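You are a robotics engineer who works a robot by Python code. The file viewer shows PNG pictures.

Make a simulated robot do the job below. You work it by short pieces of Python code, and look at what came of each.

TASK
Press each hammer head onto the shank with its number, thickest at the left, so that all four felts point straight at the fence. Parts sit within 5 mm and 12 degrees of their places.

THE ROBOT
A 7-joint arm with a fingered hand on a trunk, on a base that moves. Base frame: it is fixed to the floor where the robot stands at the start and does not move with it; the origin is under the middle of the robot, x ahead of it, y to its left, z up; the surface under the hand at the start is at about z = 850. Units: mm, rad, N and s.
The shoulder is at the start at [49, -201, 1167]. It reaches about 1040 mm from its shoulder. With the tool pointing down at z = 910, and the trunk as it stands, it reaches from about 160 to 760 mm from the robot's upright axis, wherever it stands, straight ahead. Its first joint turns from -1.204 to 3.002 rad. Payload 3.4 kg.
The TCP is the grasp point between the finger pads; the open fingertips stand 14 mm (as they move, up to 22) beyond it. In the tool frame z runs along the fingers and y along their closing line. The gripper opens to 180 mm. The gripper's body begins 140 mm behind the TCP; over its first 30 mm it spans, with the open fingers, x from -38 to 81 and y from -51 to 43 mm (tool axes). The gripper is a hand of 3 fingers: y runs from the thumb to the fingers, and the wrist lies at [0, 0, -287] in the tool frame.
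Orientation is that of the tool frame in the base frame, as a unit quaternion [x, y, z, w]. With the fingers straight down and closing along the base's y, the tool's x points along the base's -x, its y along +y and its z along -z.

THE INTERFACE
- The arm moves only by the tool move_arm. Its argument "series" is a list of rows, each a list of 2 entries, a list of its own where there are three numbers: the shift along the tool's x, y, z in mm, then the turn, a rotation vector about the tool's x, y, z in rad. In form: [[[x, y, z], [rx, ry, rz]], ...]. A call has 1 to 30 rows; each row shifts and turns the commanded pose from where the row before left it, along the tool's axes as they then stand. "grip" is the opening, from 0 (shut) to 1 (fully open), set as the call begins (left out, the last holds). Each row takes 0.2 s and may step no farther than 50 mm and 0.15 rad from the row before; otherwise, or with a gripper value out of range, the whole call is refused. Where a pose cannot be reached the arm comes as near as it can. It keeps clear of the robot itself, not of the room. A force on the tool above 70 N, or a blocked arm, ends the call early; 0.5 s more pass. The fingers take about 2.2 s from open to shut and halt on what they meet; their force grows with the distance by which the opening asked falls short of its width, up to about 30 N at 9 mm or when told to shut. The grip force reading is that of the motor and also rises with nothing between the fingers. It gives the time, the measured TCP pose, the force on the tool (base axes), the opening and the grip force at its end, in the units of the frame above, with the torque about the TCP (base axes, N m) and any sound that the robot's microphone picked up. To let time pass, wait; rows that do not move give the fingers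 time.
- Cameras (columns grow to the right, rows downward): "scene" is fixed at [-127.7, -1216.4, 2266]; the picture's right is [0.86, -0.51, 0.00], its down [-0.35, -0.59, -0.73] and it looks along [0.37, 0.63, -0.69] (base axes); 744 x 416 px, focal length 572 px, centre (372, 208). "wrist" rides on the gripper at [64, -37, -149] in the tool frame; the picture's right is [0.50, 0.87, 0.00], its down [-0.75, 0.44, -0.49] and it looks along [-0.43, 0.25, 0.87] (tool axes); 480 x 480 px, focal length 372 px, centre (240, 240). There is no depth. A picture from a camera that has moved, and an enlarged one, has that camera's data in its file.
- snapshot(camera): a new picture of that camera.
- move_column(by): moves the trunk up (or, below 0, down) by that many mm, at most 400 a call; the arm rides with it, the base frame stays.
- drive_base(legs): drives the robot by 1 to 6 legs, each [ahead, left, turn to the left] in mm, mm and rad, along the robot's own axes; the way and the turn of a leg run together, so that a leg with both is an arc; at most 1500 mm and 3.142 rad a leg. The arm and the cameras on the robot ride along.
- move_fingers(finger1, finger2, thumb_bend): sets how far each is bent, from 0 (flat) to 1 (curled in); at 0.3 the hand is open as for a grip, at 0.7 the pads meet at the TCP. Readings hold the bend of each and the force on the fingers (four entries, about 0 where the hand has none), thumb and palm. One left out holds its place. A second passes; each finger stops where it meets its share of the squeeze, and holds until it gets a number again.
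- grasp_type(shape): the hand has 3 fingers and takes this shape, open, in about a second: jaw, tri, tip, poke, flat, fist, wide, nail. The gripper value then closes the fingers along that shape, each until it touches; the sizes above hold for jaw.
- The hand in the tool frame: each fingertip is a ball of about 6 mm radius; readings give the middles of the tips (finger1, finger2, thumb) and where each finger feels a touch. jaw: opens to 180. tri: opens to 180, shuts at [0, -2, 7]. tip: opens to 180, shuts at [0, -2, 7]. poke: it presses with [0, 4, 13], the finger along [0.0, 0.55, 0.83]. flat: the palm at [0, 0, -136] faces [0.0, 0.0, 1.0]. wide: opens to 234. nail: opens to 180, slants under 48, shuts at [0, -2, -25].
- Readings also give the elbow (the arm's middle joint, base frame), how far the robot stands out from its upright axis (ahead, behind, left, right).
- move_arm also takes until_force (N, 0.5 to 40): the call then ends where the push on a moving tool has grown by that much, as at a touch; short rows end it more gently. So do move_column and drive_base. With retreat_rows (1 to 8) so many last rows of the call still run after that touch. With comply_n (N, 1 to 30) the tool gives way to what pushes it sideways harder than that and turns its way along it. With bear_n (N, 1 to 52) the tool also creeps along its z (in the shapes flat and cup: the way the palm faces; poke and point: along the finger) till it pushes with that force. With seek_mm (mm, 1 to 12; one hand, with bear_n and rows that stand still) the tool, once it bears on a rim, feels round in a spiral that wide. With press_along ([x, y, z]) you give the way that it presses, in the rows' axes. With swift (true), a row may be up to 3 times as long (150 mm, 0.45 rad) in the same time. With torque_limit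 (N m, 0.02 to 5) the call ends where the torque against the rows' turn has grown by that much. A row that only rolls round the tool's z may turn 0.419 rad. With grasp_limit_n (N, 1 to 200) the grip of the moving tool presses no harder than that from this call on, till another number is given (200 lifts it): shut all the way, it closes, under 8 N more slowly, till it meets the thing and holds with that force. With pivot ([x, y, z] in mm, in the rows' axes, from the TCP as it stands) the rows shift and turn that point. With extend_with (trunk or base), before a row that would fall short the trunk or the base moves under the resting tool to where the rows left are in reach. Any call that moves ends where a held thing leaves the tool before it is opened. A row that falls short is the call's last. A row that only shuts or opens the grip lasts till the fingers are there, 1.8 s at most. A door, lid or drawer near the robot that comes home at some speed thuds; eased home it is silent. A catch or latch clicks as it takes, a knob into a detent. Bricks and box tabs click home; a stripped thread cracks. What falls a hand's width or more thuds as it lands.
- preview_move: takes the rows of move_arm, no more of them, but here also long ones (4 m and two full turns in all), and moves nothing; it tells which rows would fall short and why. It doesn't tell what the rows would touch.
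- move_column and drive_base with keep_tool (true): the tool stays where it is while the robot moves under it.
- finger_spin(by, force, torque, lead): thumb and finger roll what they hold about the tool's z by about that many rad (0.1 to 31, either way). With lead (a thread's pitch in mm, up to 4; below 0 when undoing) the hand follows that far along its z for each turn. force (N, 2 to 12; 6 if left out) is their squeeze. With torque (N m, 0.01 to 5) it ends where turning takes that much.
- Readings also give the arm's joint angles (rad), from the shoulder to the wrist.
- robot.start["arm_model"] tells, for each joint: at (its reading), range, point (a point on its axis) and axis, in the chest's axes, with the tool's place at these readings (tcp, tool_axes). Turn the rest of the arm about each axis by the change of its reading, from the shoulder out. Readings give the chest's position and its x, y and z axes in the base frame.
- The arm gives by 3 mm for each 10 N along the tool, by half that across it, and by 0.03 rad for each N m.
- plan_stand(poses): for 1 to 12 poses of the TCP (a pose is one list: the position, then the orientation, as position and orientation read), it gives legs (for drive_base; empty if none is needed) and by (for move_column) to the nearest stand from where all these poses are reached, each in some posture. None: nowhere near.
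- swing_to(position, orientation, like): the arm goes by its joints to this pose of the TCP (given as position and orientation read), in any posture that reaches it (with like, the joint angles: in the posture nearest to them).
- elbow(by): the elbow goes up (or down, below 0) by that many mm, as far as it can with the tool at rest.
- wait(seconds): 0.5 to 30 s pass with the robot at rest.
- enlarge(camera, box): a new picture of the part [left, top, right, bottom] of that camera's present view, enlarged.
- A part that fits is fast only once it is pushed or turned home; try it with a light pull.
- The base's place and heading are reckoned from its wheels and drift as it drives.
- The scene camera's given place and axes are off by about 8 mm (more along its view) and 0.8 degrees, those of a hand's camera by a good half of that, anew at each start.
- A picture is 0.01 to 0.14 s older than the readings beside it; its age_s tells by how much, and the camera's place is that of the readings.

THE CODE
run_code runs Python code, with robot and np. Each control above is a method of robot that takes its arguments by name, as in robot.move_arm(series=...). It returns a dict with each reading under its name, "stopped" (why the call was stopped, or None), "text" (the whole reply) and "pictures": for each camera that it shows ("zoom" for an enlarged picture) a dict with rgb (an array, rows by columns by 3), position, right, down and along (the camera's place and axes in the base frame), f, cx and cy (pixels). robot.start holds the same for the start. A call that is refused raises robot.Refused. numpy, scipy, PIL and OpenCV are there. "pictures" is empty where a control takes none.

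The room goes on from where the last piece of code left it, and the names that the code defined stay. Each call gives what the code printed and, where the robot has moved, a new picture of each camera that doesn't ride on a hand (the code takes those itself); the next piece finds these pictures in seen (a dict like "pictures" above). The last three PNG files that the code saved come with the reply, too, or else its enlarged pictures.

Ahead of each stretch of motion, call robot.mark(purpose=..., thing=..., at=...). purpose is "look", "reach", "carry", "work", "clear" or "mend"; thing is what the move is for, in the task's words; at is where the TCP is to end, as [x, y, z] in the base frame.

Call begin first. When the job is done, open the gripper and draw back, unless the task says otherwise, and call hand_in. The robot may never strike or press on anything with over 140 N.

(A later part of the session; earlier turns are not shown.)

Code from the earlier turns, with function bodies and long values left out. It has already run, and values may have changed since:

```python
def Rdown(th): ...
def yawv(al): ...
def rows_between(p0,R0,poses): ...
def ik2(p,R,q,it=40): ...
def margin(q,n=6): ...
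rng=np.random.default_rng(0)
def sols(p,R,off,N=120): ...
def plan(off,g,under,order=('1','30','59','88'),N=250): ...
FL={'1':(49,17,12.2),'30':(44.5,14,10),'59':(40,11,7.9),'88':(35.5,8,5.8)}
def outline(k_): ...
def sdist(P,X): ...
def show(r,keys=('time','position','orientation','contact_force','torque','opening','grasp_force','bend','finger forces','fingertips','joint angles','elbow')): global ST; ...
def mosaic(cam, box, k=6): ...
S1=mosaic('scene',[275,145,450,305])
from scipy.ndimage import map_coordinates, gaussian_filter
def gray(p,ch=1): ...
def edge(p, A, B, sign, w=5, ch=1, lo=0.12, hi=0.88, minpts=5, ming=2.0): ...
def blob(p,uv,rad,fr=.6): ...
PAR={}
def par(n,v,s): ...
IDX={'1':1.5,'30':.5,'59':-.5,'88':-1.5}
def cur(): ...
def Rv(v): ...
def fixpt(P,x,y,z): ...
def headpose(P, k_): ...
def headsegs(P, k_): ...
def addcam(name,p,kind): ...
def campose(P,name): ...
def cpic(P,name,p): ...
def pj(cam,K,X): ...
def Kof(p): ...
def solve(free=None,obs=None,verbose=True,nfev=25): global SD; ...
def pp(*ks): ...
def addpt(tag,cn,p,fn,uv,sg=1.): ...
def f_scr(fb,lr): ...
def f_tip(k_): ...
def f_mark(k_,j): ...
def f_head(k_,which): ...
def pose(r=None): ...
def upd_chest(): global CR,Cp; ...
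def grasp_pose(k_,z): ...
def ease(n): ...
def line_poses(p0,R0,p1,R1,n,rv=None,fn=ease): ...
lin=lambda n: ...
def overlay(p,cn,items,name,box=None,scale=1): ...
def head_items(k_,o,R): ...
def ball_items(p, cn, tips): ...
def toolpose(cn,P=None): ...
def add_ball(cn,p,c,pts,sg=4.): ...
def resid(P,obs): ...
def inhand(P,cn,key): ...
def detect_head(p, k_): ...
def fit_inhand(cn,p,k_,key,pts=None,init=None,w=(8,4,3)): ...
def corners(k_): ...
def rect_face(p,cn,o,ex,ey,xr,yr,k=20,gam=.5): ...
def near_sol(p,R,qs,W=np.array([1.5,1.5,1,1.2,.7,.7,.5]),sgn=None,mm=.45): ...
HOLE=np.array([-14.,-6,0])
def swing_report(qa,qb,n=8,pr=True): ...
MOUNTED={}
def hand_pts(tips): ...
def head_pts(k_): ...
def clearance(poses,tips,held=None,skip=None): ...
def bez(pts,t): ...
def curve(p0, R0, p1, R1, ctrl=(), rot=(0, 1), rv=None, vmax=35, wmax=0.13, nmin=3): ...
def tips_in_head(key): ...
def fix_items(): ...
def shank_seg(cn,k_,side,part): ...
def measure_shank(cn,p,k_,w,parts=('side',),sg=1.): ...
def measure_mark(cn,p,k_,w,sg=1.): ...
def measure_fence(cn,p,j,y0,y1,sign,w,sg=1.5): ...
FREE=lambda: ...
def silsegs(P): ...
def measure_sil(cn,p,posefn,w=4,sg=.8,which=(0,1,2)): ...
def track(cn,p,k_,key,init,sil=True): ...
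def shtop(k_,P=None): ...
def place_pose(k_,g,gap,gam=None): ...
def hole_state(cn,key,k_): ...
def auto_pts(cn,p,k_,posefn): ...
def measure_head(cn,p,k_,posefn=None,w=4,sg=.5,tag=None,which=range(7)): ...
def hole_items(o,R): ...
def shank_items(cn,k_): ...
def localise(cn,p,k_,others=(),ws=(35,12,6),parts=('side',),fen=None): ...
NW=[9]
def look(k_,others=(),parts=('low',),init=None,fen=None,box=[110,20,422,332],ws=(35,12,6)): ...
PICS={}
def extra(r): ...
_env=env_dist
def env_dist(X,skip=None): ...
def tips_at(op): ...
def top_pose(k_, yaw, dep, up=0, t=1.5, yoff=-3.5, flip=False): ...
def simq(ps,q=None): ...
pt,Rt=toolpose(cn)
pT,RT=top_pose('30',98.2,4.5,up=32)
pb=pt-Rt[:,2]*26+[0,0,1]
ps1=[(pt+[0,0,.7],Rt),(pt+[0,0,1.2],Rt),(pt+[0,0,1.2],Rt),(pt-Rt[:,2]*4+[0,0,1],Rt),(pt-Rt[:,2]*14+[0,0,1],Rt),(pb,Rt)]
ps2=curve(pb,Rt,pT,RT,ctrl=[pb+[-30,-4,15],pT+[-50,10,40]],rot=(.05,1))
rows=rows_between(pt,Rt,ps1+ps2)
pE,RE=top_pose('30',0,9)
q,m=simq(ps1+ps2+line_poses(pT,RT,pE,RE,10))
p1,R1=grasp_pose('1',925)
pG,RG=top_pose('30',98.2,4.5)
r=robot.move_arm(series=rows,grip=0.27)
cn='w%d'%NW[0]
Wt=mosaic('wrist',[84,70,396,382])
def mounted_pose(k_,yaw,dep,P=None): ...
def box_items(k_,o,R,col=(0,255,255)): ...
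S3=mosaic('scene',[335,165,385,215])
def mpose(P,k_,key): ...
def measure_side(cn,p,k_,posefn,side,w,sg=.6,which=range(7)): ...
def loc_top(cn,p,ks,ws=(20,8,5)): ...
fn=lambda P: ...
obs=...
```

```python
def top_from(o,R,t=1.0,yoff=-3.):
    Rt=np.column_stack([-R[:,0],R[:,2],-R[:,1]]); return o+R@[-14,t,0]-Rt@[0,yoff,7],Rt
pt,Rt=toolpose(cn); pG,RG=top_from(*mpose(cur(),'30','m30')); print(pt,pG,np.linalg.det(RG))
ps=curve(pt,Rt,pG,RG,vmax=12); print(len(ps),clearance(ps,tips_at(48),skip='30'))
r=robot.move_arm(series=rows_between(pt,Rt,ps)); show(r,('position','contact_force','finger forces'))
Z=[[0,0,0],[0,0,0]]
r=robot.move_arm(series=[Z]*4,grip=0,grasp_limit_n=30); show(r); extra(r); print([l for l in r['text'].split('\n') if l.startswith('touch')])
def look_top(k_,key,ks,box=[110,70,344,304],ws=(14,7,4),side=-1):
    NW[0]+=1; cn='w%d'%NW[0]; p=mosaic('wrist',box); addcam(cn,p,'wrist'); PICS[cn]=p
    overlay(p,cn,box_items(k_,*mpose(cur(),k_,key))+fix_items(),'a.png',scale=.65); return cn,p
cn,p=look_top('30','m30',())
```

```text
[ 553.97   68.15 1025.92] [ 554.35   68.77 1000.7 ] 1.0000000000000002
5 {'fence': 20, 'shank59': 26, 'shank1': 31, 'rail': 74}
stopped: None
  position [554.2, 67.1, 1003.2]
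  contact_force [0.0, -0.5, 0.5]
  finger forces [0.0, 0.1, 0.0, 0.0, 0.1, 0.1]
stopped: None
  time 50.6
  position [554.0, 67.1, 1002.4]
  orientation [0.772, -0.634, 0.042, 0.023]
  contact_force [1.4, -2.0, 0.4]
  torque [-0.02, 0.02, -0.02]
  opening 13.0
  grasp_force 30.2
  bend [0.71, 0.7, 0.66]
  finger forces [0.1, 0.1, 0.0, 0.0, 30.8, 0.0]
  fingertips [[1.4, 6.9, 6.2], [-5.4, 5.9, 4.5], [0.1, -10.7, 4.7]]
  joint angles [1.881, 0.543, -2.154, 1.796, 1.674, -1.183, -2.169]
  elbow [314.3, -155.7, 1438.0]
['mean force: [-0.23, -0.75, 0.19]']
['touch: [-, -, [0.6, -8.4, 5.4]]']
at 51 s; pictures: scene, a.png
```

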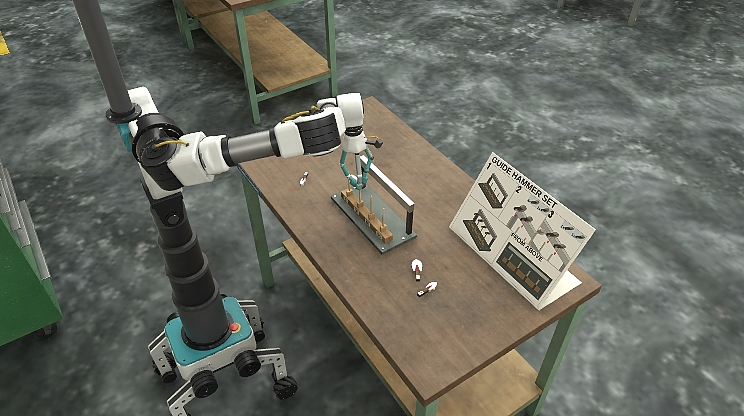

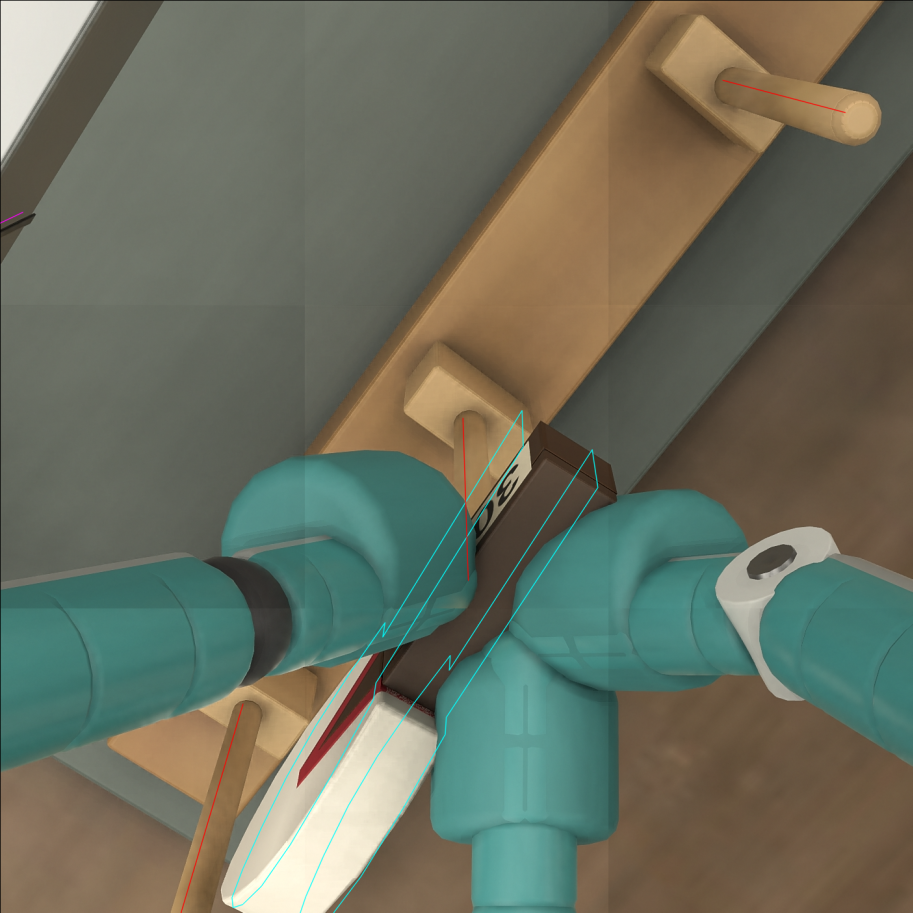

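```python
loc_top(cn,p,('1','59'),ws=(25,10,5))
PAR['m30'][1]=PAR['m30'][0].copy(); PAR['m30'][2]=np.array([10,1.5,6,6.])
fn=lambda P:mpose(P,'30','m30')
def pt_obs(cn,p,fn,pts,sg=3.): return [('i',cn,Kof(p),'pt',(lambda P,X=np.array(X,float):(lambda o,R:o+R@X)(*fn(P))),np.array(uv,float),sg) for X,uv in pts]
ob=pt_obs(cn,p,fn,[((21.6,0,-5.15),np.array([299,778])/.65),((-36,-6,-5),np.array([541,421])/.65),((-36,6,-5),np.array([545,456])/.65),((-36,-6,5),np.array([610,463])/.65),((-36,6,5),np.array([617,497])/.65),((0,6,-5),np.array([386,685])/.65)])
solve(['m30'],ob); pp('m30')
for w in (7,4):
    obs=measure_side(cn,p,'30',fn,-1,w,which=(0,2,3,4,5,6)); solve(['m30'],obs+ob,verbose=False)
print(len(obs),np.concatenate(resid(cur(),obs)).round(1)); pp('m30')
o,R=fn(cur()); pt,Rt=toolpose(cn); print('tips in head',[((pt+Rt@np.array(t)-o)@R).round(1) for t in ST['fingertips']], pt)
overlay(p,cn,box_items('30',o,R)+ball_items(p,cn,ST['fingertips']),'a.png',scale=.65)
S3=mosaic('scene',[335,165,385,215]); overlay(S3,'S',box_items('30',o,R),'b.png',scale=3)
```

```text
w14 [('sh1side', 0.0), ('sh1side', 0.3), ('sh59side', 0.4), ('sh59side', 0.1)]
nw14 [-0.8766, -0.3816, -0.2024, 0.0014, -0.0012, 0.0003] +- [0.425, 0.418, 0.738, 0.001, 0.002, 0.002]
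rms 0.8689220610004541 bad []
m30 [94.0696, 4.8977, -4.6973, 2.5682] +- [0.264, 0.311, 0.51, 0.836]
6 [ 0.5 -0.1  0.9  0.8 -2.3 -1.9  1.9  0.7  2.1  2.2  0.8  0.3]
m30 [94.0107, 4.8436, -5.1253, 2.4934] +- [0.052, 0.119, 0.258, 0.206]
tips in head [array([-17.6,   2.9,   9.5]), array([-10.8,   4.6,   8.9]), array([-15.2,   4.1,  -8. ])] [ 554.61   67.23 1001.86]
at 51 s; pictures: a.png, b.png
```

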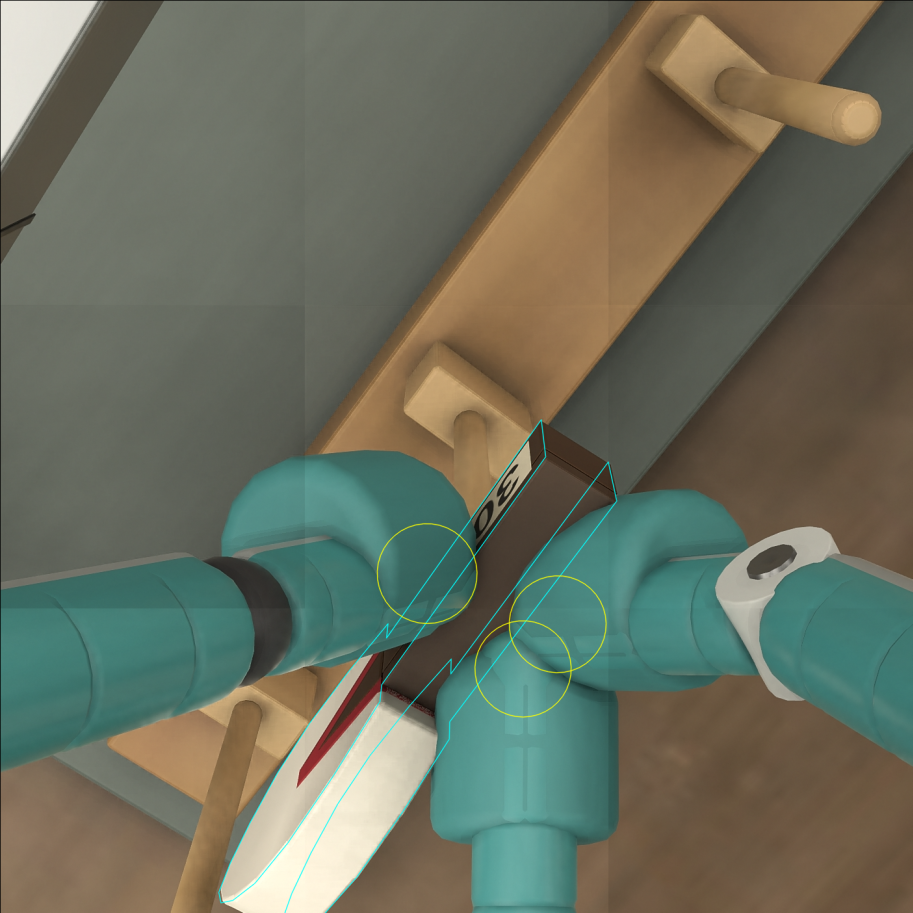

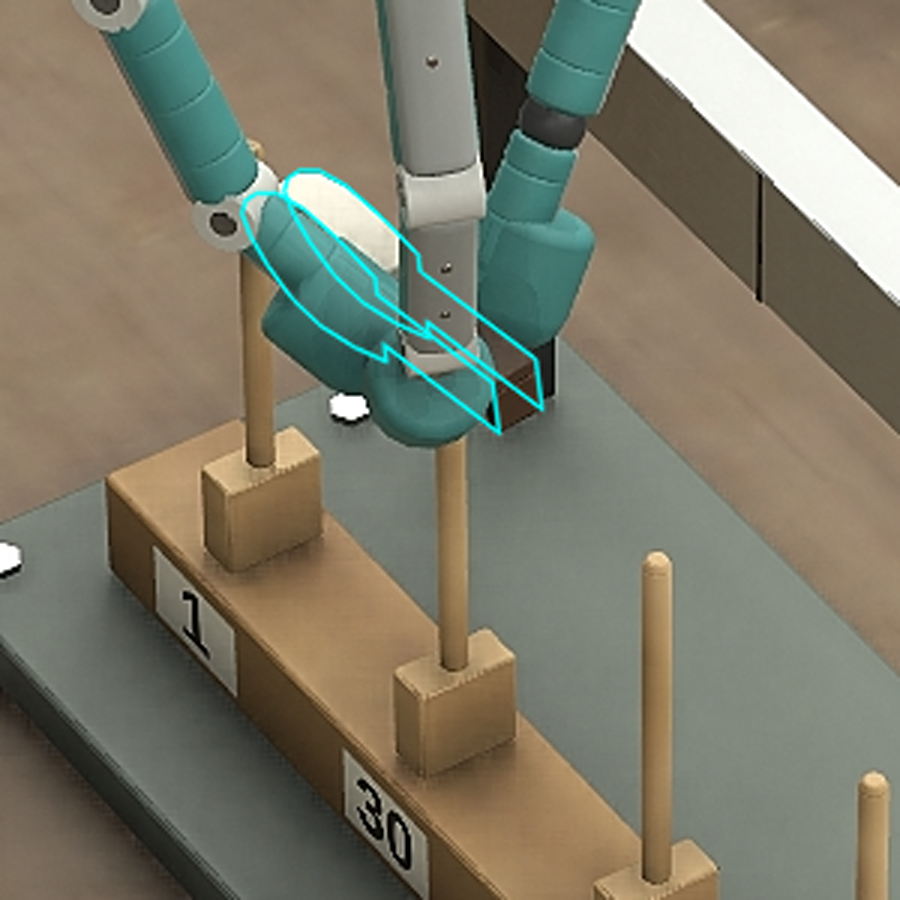

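```python
def turn_poses(k_,key,pt,Rt,goal,n):
    P=dict(cur()); m0=P[key].copy(); o,R=mpose(P,k_,key); Rrel=R.T@Rt; prel=R.T@(pt-o); out=[]
    for t in ease(n):
        P[key]=m0+(np.array(goal,float)-m0)*t; o,R=mpose(P,k_,key); out.append((o+R@prel,R@Rrel))
    return out
dep=PAR['m30'][0][1]
ps=turn_poses('30','m30',pt,Rt,[0,dep,0,0],15); rows=rows_between(pt,Rt,ps)
print(max(np.linalg.norm(x[1]) for x in rows),clearance(ps,ST['fingertips'],skip='30'),robot.preview_move(series=rows)['text'])
robot.mark(purpose='work',thing='hammer head 30',at=[float(x) for x in ps[-1][0]-[0,0,4]])
r=robot.move_arm(series=rows+[Z]*2,torque_limit=0.4); show(r); extra(r)
PAR['m30'][0]=np.array([0,dep,0,0.]); PAR['m30'][1]=PAR['m30'][0].copy()
cn,p=look_top('30','m30',(),box=[110,70,422,382])
```

```text
0.13702359320729438 {'shank1': 37, 'shank59': 38, 'fence': 38, 'rail': 78} every row is in reach
fingertips at the last pose, as now bent (base frame): [[553.0, 76.0, 997.0], [559.0, 77.0, 999.0], [557.0, 59.0, 998.0]]
stopped: None
  time 54.1
  position [555.7, 71.1, 1003.9]
  orientation [-0.062, 0.998, 0.01, -0.003]
  contact_force [-1.7, -1.4, 0.9]
  torque [-0.03, 0.01, 0.03]
  opening 12.7
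  grasp_force 30.2
  bend [0.71, 0.7, 0.66]
  finger forces [0.1, 0.0, 0.0, 0.0, 31.9, 0.0]
  fingertips [[1.4, 6.9, 6.2], [-5.4, 5.9, 4.5], [0.1, -10.7, 4.7]]
  joint angles [1.885, 0.569, -2.157, 1.751, 1.787, -1.117, -0.641]
  elbow [308.7, -163.9, 1441.3]
['mean force: [-0.83, -1.03, 1.15]']
at 54 s; pictures: scene, a.png
```

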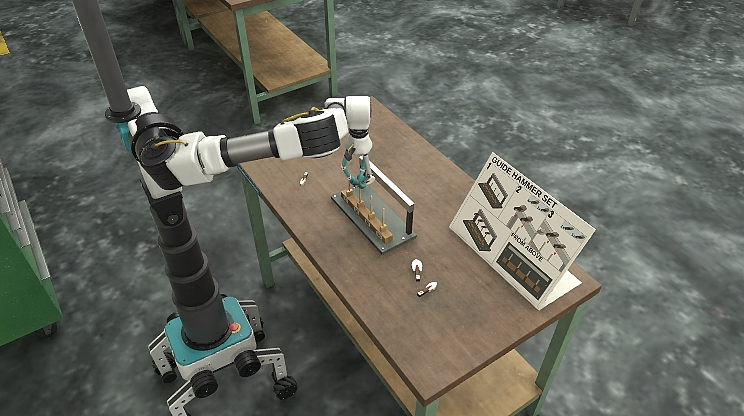

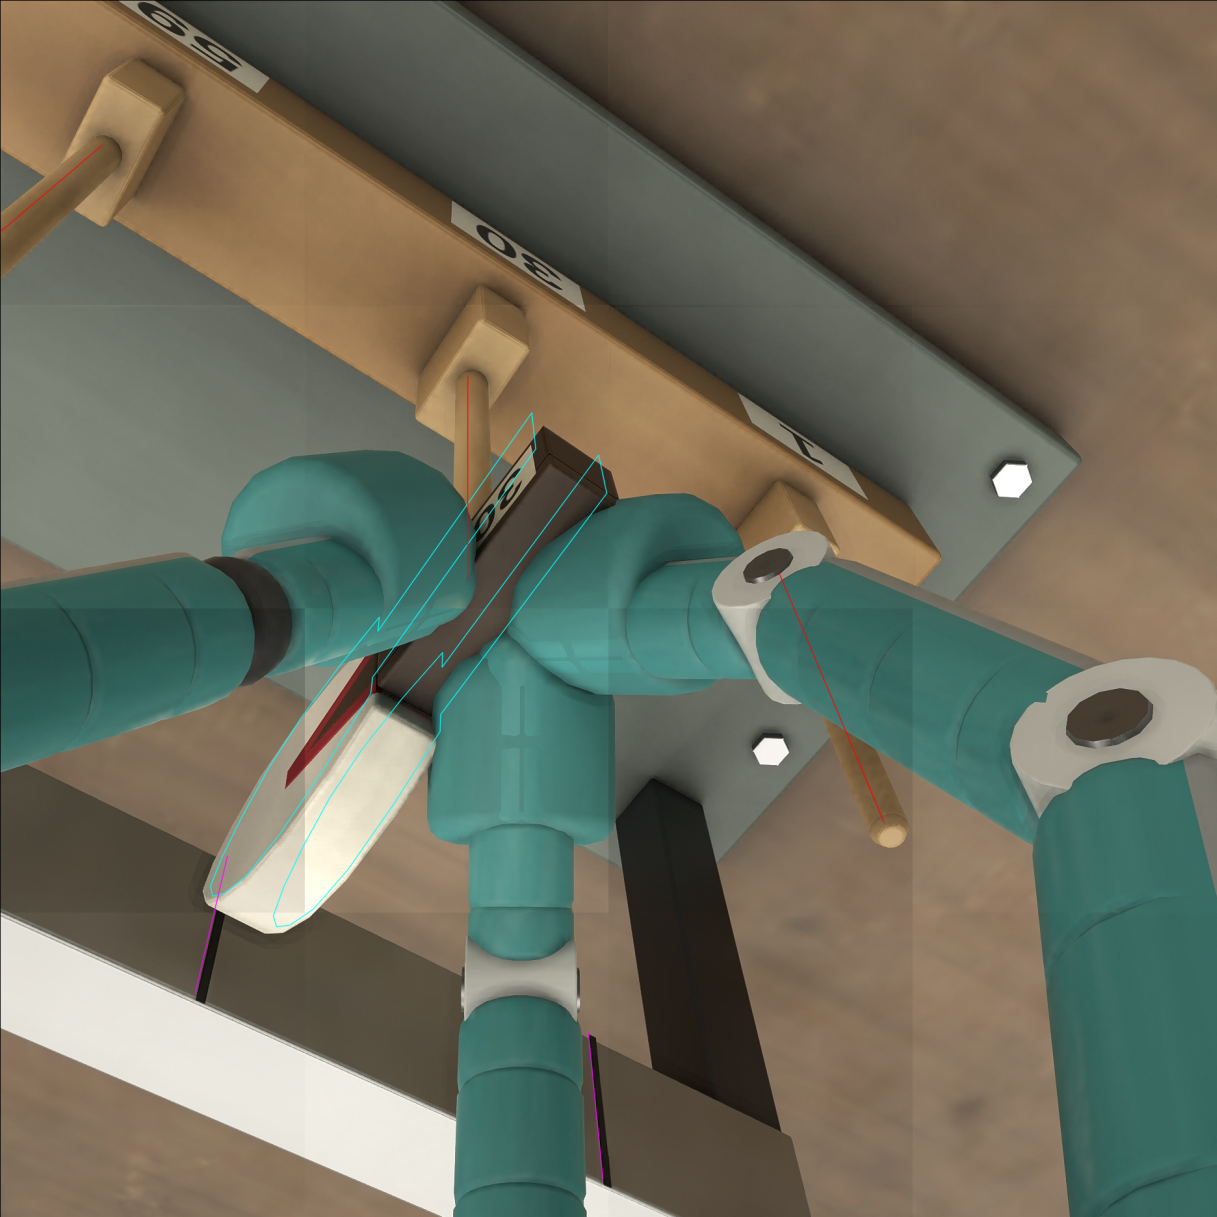

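```python
def loc_top(cn,p,ks,ws=(20,8,5),add=False):
    H,W=p['rgb'].shape[:2]
    for w in ws:
        obs=[]
        for j in ks: obs+=measure_shank(cn,p,j,w,('side',))
        cam=campose(cur(),cn)
        for j in IDX:
            X=f_mark(j,1)(cur()); uv=pj(cam,Kof(p),X)
            if (X-cam[0])@cam[1][:,2]>50 and 0<uv[0]<W and 0<uv[1]<H: obs+=measure_mark(cn,p,j,w+6)
        for fb in (0,1):
            for lr in (1,-1):
                X=f_scr(fb,lr)(cur()); uv=pj(cam,Kof(p),X); rad=int(p['f']*7.5/((X-cam[0])@cam[1][:,2]))
                if rad<uv[0]<W-rad-1 and rad<uv[1]<H-rad-1 and p['rgb'][int(uv[1]),int(uv[0])].min()>170:
                    obs.append(('scr',cn,Kof(p),'pt',f_scr(fb,lr),blob(p,uv,rad),1.5))
        solve(['n'+cn],obs,verbose=False)
    rs=resid(cur(),obs); print(cn,[(o[0],float(np.abs(r).max().round(1))) for o,r in zip(obs,rs)]); pp('n'+cn)
    return [o for o,r in zip(obs,rs) if np.abs(r).max()<4]
def search_m(cn,p,k_,key,side,span=(6,2.5,5,4),sig=4.):
    g=gaussian_filter(np.sqrt(p['rgb'][...,1].astype(np.float32)),sig); gy,gx=np.gradient(g)
    P=dict(cur()); cam=campose(P,cn); segs=headsegs(P,k_); A=np.array([s[0] for s in segs])*[1,1,side]; B=np.array([s[1] for s in segs])*[1,1,side]; sg=np.array([s[2] for s in segs])*side
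    ts=np.linspace(.1,.9,9); wt=np.array([2,.7,2,1,2,.7,2])
    def sc(m):
        P[key]=m; o,R=mpose(P,k_,key); a=pj(cam,Kof(p),o+A@R.T); b=pj(cam,Kof(p),o+B@R.T); d=b-a; d/=np.linalg.norm(d,axis=1)[:,None]
        X=a[:,None]+(b-a)[:,None]*ts[None,:,None]; c=[X[...,1]-.5,X[...,0]-.5]
        v=map_coordinates(gx,c,order=1)*d[:,1:]-map_coordinates(gy,c,order=1)*d[:,:1]
        return (np.tanh(v*sg[:,None]*sig*.8).mean(1)*wt).sum()
    m0=PAR[key][0].copy(); span=np.array(span,float); C=m0+rng.uniform(-1,1,(1500,4))*span; S=np.array([sc(m) for m in C])
    for s in (.25,.1,.04):
        top=C[np.argsort(-S)[:10]]; C=np.vstack([top,np.repeat(top,30,0)+rng.normal(0,s,(300,4))*span]); S=np.array([sc(m) for m in C])
    PAR[key][0]=C[S.argmax()]; return S.max()
def fit_m(cn,p,k_,side=-1,which=(0,2,3,4,5,6),span=(6,2.5,5,4),more=()):
    key='m'+k_; PAR[key][1]=PAR[key][0].copy(); PAR[key][2]=np.array([10,2.,5,3.]); s=search_m(cn,p,k_,key,side,span)
    fn=lambda P:mpose(P,k_,key)
    for w in (6,4):
        obs=measure_side(cn,p,k_,fn,side,w,which=which); solve([key],obs+list(more),verbose=False)
    print('score',round(s,1),'edges',len(obs),'rms',np.sqrt(np.mean(np.concatenate(resid(cur(),obs))**2)).round(2),end=' '); pp(key)
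    overlay(p,cn,box_items(k_,*fn(cur()))+fix_items(),'a.png',scale=.55); return obs
loc_top(cn,p,('1','59')); fit_m(cn,p,'30')
```

```text
w15 [('sh1side', 0.3), ('sh1side', 0.2), ('sh59side', 0.4), ('sh59side', 0.4), ('mk1', 0.2), ('mk30', 0.3), ('scr', 0.4), ('scr', 0.3)]
nw15 [-0.9625, -0.5449, -0.3722, 0.0015, 0.0011, 0.0002] +- [0.277, 0.415, 0.332, 0.001, 0.001, 0.001]
score 6.8 edges 6 rms 2.4 m30 [-2.0734, 3.9259, 0.3927, 0.7895] +- [0.07, 0.128, 0.282, 0.241]
at 54 s; pictures: a.png
```

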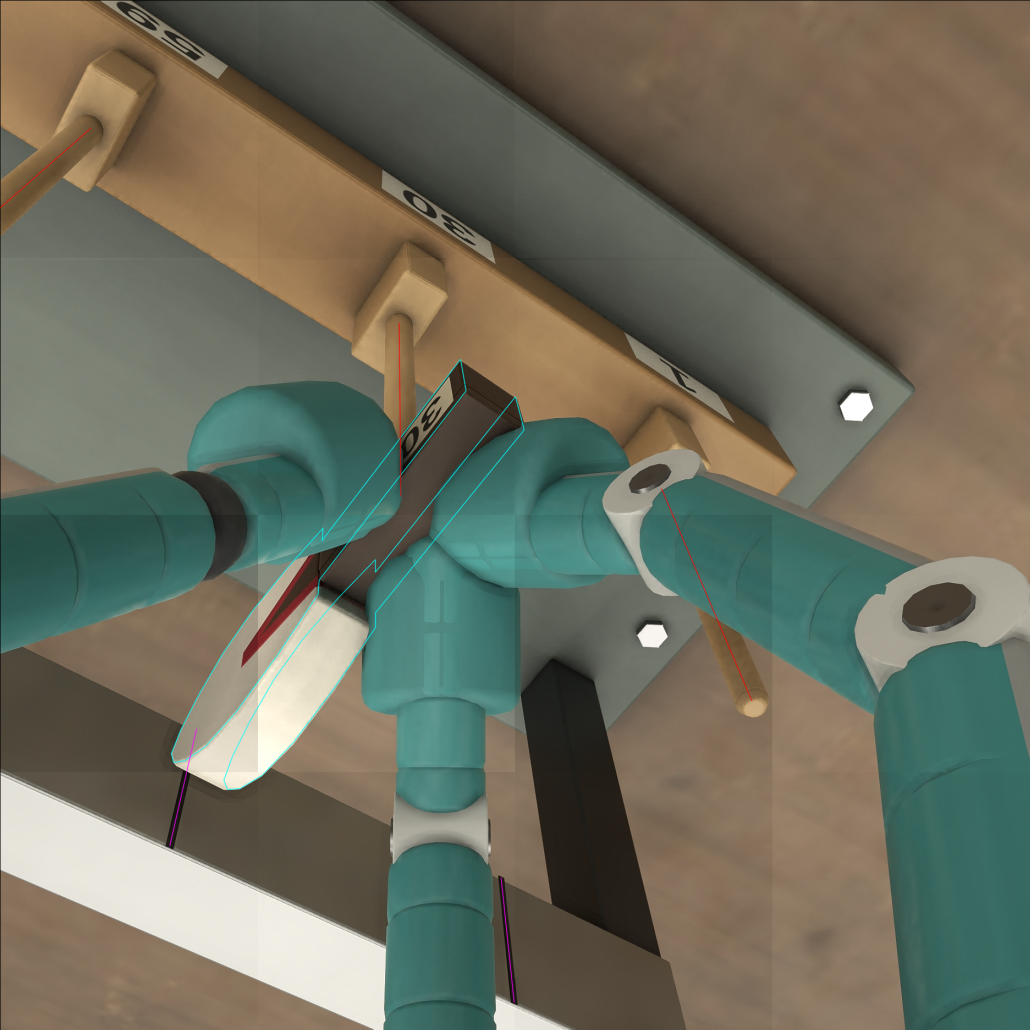

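```python
pt,Rt=toolpose(cn); m=PAR['m30'][0].copy()
pa,Ra=turn_poses('30','m30',pt,Rt,[0,m[1],0,0],2)[-1]
ps=[(pa-[0,0,1.0],Ra)]+[(pa-[0,0,1.0+1.5*i],Ra) for i in range(1,11)]; ps+=[ps[-1]]*2
r=robot.move_arm(series=rows_between(pt,Rt,ps),until_force=28); show(r); extra(r)
PAR['m30'][0]=np.array([0,7.5,0,0.])
cn,p=look_top('30','m30',(),box=[110,70,422,382]); loc_top(cn,p,('1','59')); fit_m(cn,p,'30',span=(4,3,4,3))
o,R=mpose(cur(),'30','m30'); pt2,Rt2=toolpose(cn); print('tips in head',[((pt2+Rt2@np.array(t)-o)@R).round(1) for t in ST['fingertips']], pt2-pt)
S3=mosaic('scene',[335,165,385,215]); overlay(S3,'S',box_items('30',o,R),'b.png',scale=3)
```

```text
stopped: None
  time 56.9
  position [555.6, 69.7, 995.8]
  orientation [-0.079, 0.997, 0.016, -0.002]
  contact_force [-3.1, -1.1, 14.8]
  torque [-0.06, 0.0, 0.01]
  opening 13.2
  grasp_force 29.8
  bend [0.71, 0.7, 0.66]
  finger forces [0.0, 0.0, 0.1, 0.0, 34.2, 0.0]
  fingertips [[0.4, 5.9, 6.3], [-5.4, 5.8, 3.8], [-0.3, -10.1, 4.9]]
  joint angles [1.859, 0.576, -2.147, 1.735, 1.778, -1.108, -0.691]
  elbow [311.6, -165.5, 1432.0]
['mean force: [-3.33, -2.05, 15.03]', 'heard: snap']
w16 [('sh1side', 0.3), ('sh1side', 0.2), ('sh59side', 0.5), ('mk30', 0.1), ('scr', 0.4), ('scr', 0.6)]
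nw16 [0.3347, -0.5018, 1.0224, 0.0032, 0.0021, -0.0012] +- [0.294, 0.431, 0.344, 0.001, 0.001, 0.002]
score 7.0 edges 5 rms 0.7 m30 [-3.4833, 9.3705, 3.4302, 1.4122] +- [0.079, 0.08, 0.315, 0.233]
tips in head [array([-17.2,   1.5,   8. ]), array([-11.3,   3.7,   8.7]), array([-13.9,   1.8,  -7.7])] [ 0.36 -0.51 -7.  ]
at 57 s; pictures: scene, a.png, b.png
```

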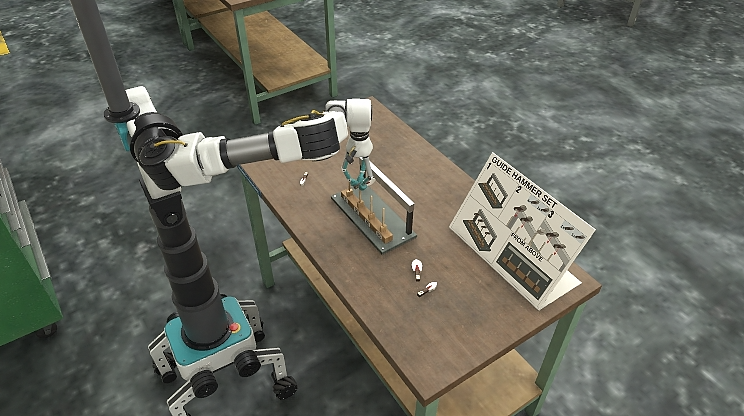

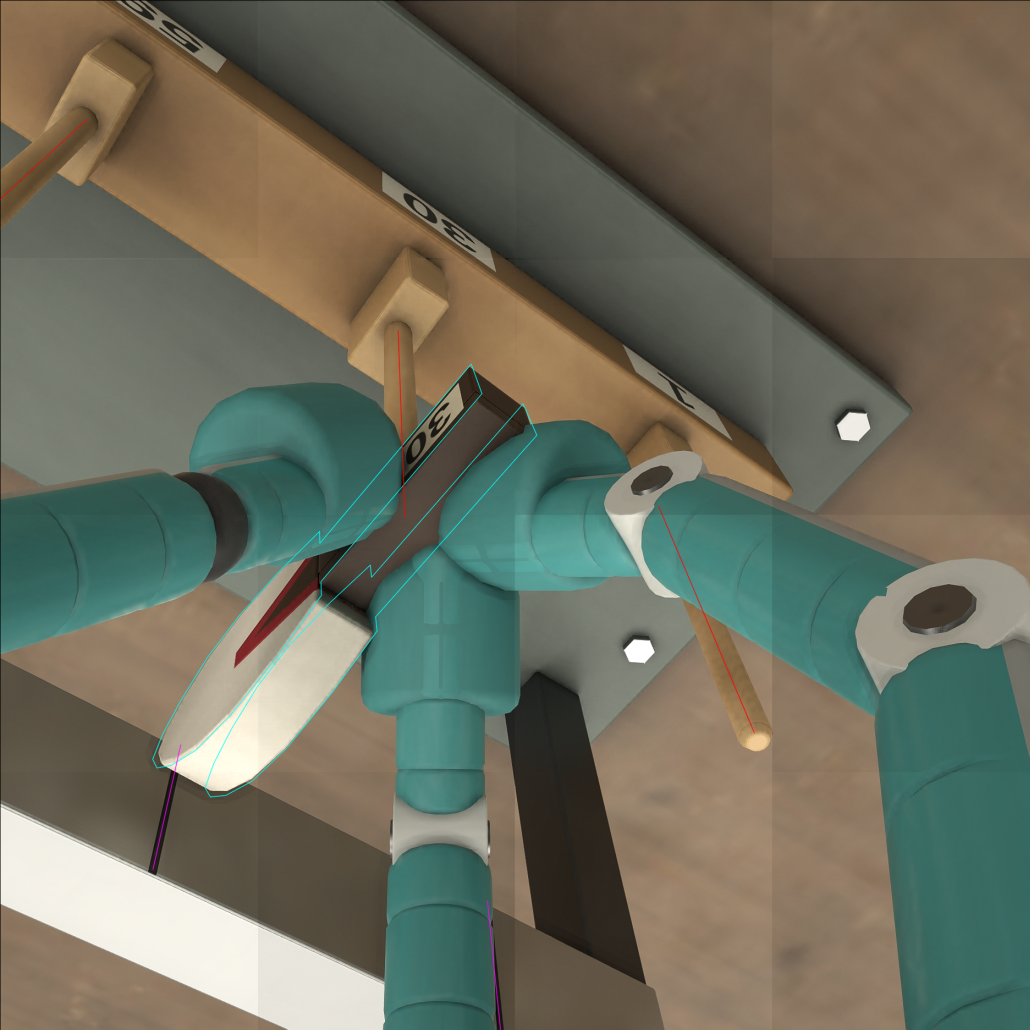

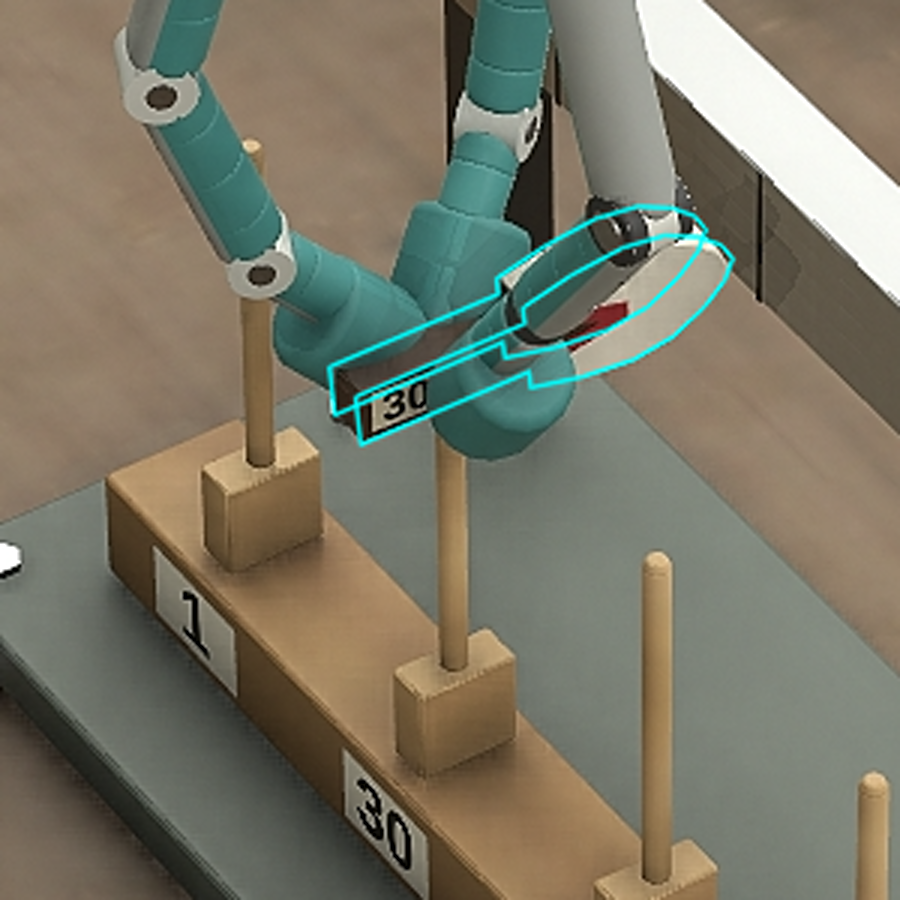

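```python
fn=lambda P:mpose(P,'30','m30')
def measure_top(cn,p,k_,posefn,w,sg=1.,which=range(6)):
    L,W,B=FL[k_]
    segs=[((-36,-6,-4.5),(-36,-6,4.5)),((-35,-6,-5),(-24,-6,-5)),((-36,-5,5),(-36,5,5)),((L,0,-4.5),(L,0,4.5)),((.49*L,W,5),(.69*L,.9*W,5)),((.69*L,.9*W,5),(.85*L,.62*W,5))]
    P=cur(); cam=campose(P,cn); out=[]
    for i in which:
        def f(P,i=i):
            o,R=posefn(P); return o+np.array(segs[i])@R.T
        uv=pj(cam,Kof(p),f(P)); m=edge(p,uv[0],uv[1],0,w=w,ming=2.)
        if m is not None: out.append(('t%d'%i,cn,Kof(p),'ln',f,m,sg))
    return out
PAR['m30'][0]=np.array([-3.4,8.7,1,1.]); PAR['m30'][1]=np.array([-3,9,0,0.])
for w in (8,5):
    ob=measure_side(cn,p,'30',fn,-1,w,which=(0,2,3,4,5,6))+measure_top(cn,p,'30',fn,w+4,which=(0,1))+measure_side('S',S3,'30',fn,-1,w/2.5,sg=.3,which=(0,2,3,5,6))
    solve(['m30','n'+cn],ob+loc_top(cn,p,('1','59'),ws=(5,)),verbose=False)
print([(o[0],o[1],r.round(1).tolist()) for o,r in zip(ob,resid(cur(),ob))]); pp('m30')
o,R=fn(cur()); overlay(p,cn,box_items('30',o,R)+fix_items(),'a.png',box=[200,600,1100,1620]); overlay(S3,'S',box_items('30',o,R),'b.png',scale=3)
```

```text
w16 [('sh1side', 0.3), ('sh1side', 0.2), ('sh59side', 0.4), ('sh59side', 0.6), ('mk30', 0.2), ('scr', 0.5), ('scr', 0.6)]
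nw16 [0.257, -0.5971, 1.1315, 0.0029, 0.0025, -0.0013] +- [0.284, 0.416, 0.325, 0.001, 0.001, 0.002]
w16 [('sh1side', 0.4), ('sh1side', 0.2), ('sh59side', 0.6), ('mk30', 0.1), ('scr', 0.4), ('scr', 0.6)]
nw16 [0.336, -0.5082, 1.022, 0.0032, 0.0021, -0.0012] +- [0.294, 0.431, 0.344, 0.001, 0.001, 0.002]
[('e0', 'w16', [0.0, -0.6]), ('e2', 'w16', [1.3, 1.0]), ('e3', 'w16', [-0.3, -0.4]), ('e4', 'w16', [1.4, 0.3]), ('e5', 'w16', [0.5, 0.5]), ('e6', 'w16', [0.5, -0.0]), ('t0', 'w16', [0.5, 0.4]), ('t1', 'w16', [3.4, 3.2]), ('e0', 'S', [0.1, -0.1]), ('e2', 'S', [0.5, 0.0]), ('e3', 'S', [-0.4, -1.6]), ('e5', 'S', [0.1, -0.4]), ('e6', 'S', [-0.0, 0.2])]
m30 [-3.0763, 9.3351, 1.1474, 0.9952] +- [0.07, 0.099, 0.207, 0.22]
at 57 s; pictures: a.png, b.png
```

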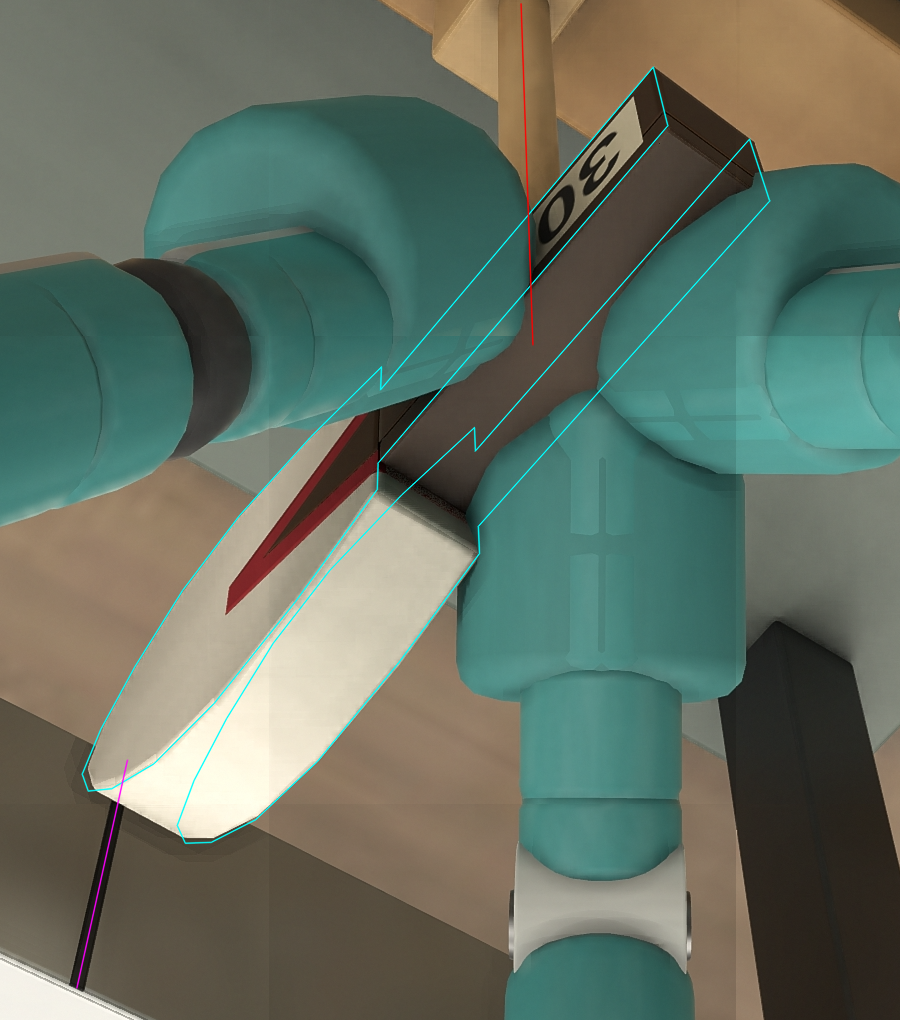

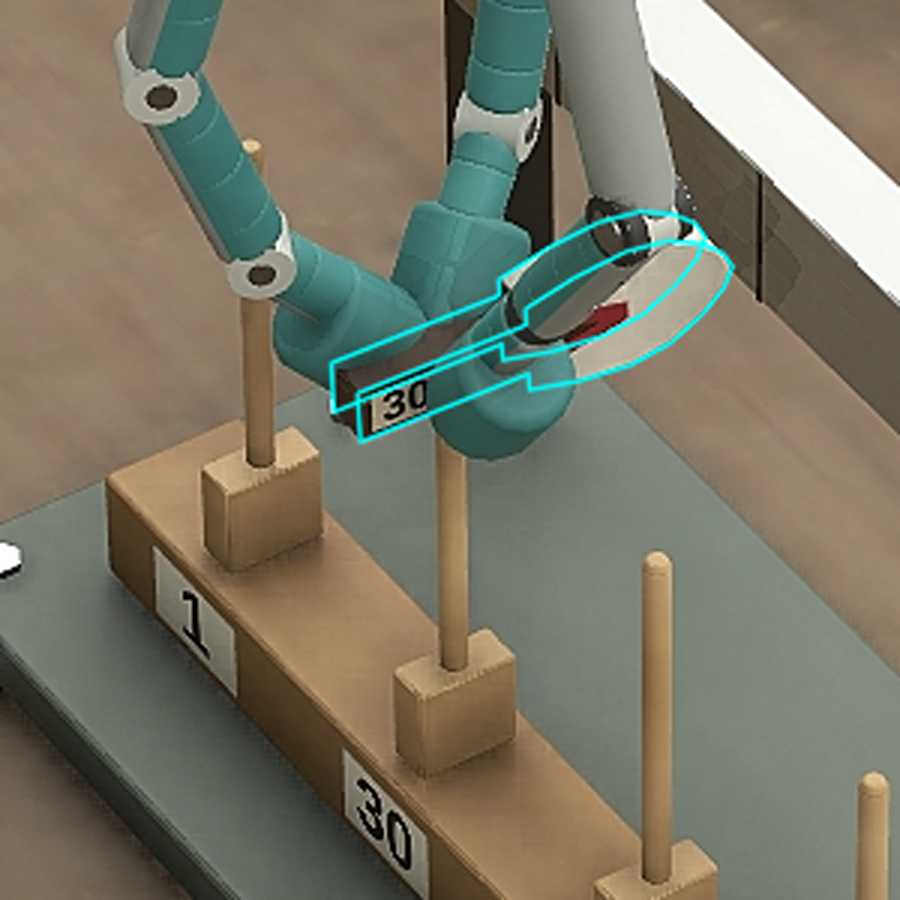

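```python
pt,Rt=toolpose(cn); m=PAR['m30'][0].copy()
pa,Ra=turn_poses('30','m30',pt,Rt,[m[0]+4.5,m[1],m[2],m[3]],2)[-1]; pa=pa+[-.8,-.5,0]
ps=line_poses(pt,Rt,pa+[0,0,2],Ra,2,fn=lin)+[(pa+[0,0,z],Ra) for z in (5,8,10,11.5,11.5,11.5,11.5)]
r=robot.move_arm(series=rows_between(pt,Rt,ps)); show(r); extra(r)
def check_top(k_,ks,guess,span=(4,2,3,3),box=[110,70,422,382],scene=True):
    key='m'+k_; PAR[key][0]=np.array(guess,float)
    cn,p=look_top(k_,key,(),box=box); lo=loc_top(cn,p,ks); ob=fit_m(cn,p,k_,span=span); fn=lambda P:mpose(P,k_,key)
    if scene:
        u,v=pj(campose(cur(),'S'),Kof(S1),shtop(k_))/6+[275,145]; S=mosaic('scene',[int(u)-24,int(v)-26,int(u)+26,int(v)+24])
        for w in (8,5):
            ob=measure_side(cn,p,k_,fn,-1,w,which=(0,2,3,4,5,6))+measure_top(cn,p,k_,fn,w+4,which=(0,))+measure_side('S',S,k_,fn,-1,w/2.5,sg=.3,which=(0,2,3,5,6))
            solve([key,'n'+cn],ob+lo,verbose=False)
        print('both: edges',len(ob),'rms',np.sqrt(np.mean(np.concatenate(resid(cur(),ob))**2)).round(2),end=' '); pp(key)
        overlay(S,'S',box_items(k_,*fn(cur())),'b.png',scale=2); overlay(p,cn,box_items(k_,*fn(cur()))+fix_items(),'a.png',scale=.45)
    o,R=fn(cur()); pt2,Rt2=toolpose(cn); print('tips in head',[((pt2+Rt2@np.array(t)-o)@R).round(1) for t in ST['fingertips']],'tool',pt2)
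    return cn,p
cn,p=check_top('30',('1','59'),[-1,9,0,0])
```

```text
stopped: None
  time 59.3
  position [555.7, 68.3, 998.7]
  orientation [-0.12, 0.993, 0.013, -0.007]
  contact_force [-0.8, 1.8, 0.5]
  torque [0.03, 0.02, -0.01]
  opening 12.8
  grasp_force 30.3
  bend [0.71, 0.7, 0.66]
  finger forces [0.0, 0.0, 0.1, 0.1, 30.2, 0.1]
  fingertips [[-1.6, 6.5, 6.4], [-6.9, 5.1, 4.3], [-0.3, -10.1, 4.9]]
  joint angles [1.861, 0.581, -2.135, 1.742, 1.78, -1.131, -0.768]
  elbow [308.2, -165.1, 1430.1]
['mean force: [-1.01, 0.56, -0.05]']
w17 [('sh1side', 0.4), ('sh1side', 0.2), ('sh59side', 0.4), ('sh59side', 0.5), ('mk30', 0.1), ('scr', 0.7), ('scr', 0.3)]
nw17 [-0.7526, -0.1052, 0.0694, 0.0011, 0.002, -0.0001] +- [0.279, 0.402, 0.327, 0.001, 0.001, 0.002]
score 6.9 edges 5 rms 0.63 m30 [-3.0917, 9.7879, 2.2005, 0.5624] +- [0.083, 0.078, 0.309, 0.24]
both: edges 12 rms 0.71 m30 [-2.6929, 9.4021, 0.205, 0.4333] +- [0.071, 0.104, 0.21, 0.227]
tips in head [array([-17. ,   2.7,   8.7]), array([-11.5,   4.6,   8.4]), array([-14.6,   3.6,  -7.8])] tool [554.67  70.08 997.14]
at 59 s; pictures: scene, b.png, a.png
```

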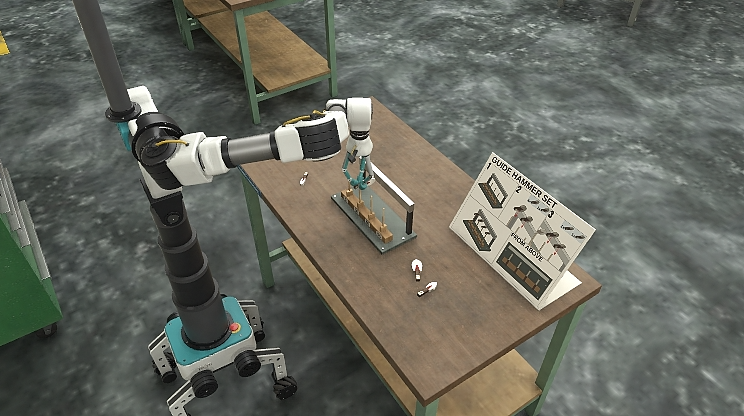

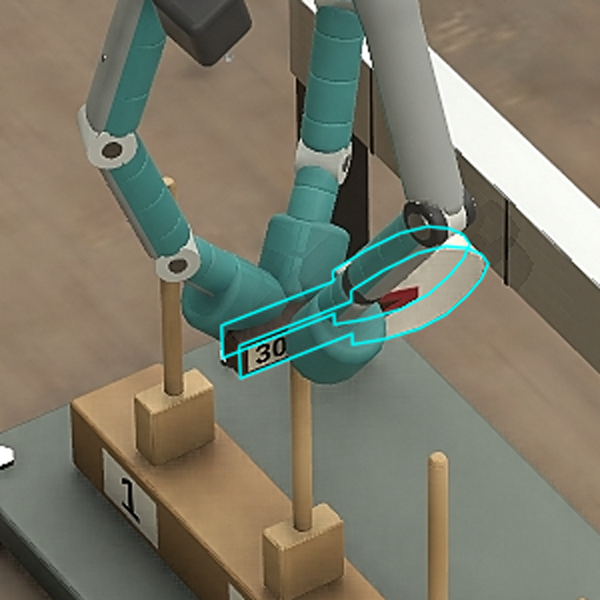

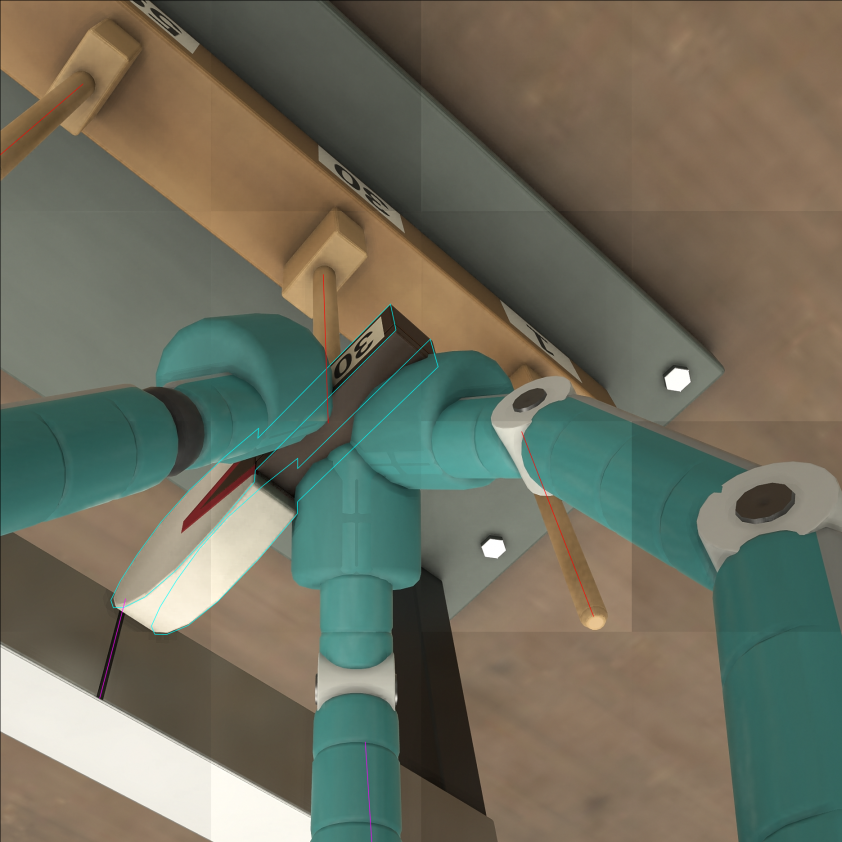

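```python
pt,Rt=toolpose(cn)
ps=[(pt+[0,0,z],Rt) for z in (1.5,3,4,4,4,4)]
r=robot.move_arm(series=rows_between(pt,Rt,ps)); show(r,('position','contact_force','finger forces')); extra(r)
cn,p=check_top('30',('1','59'),PAR['m30'][0].copy())
```

```text
stopped: None
  position [554.0, 69.8, 1000.8]
  contact_force [0.8, 2.3, -3.2]
  finger forces [0.1, 0.0, 0.0, 0.1, 30.1, 0.0]
['mean force: [0.49, 1.3, -2.88]']
w18 [('sh1side', 0.5), ('sh1side', 0.2), ('sh59side', 0.5), ('sh59side', 0.5), ('mk30', 0.2), ('scr', 0.6), ('scr', 0.4)]
nw18 [-0.9345, 0.054, 0.5978, 0.0013, 0.0014, -0.0005] +- [0.282, 0.405, 0.329, 0.001, 0.001, 0.002]
score 6.7 edges 6 rms 2.8 m30 [-4.9579, 8.3604, -1.0816, -0.3124] +- [0.109, 0.085, 0.356, 0.248]
both: edges 12 rms 0.61 m30 [-5.0698, 8.0947, -1.2885, -0.2391] +- [0.073, 0.103, 0.208, 0.231]
tips in head [array([-17.3,   3.8,   9.3]), array([-11.2,   6. ,   8.7]), array([-14.8,   4.6,  -7.7])] tool [554.32  70.1  999.41]
at 61 s; pictures: scene, b.png, a.png
```

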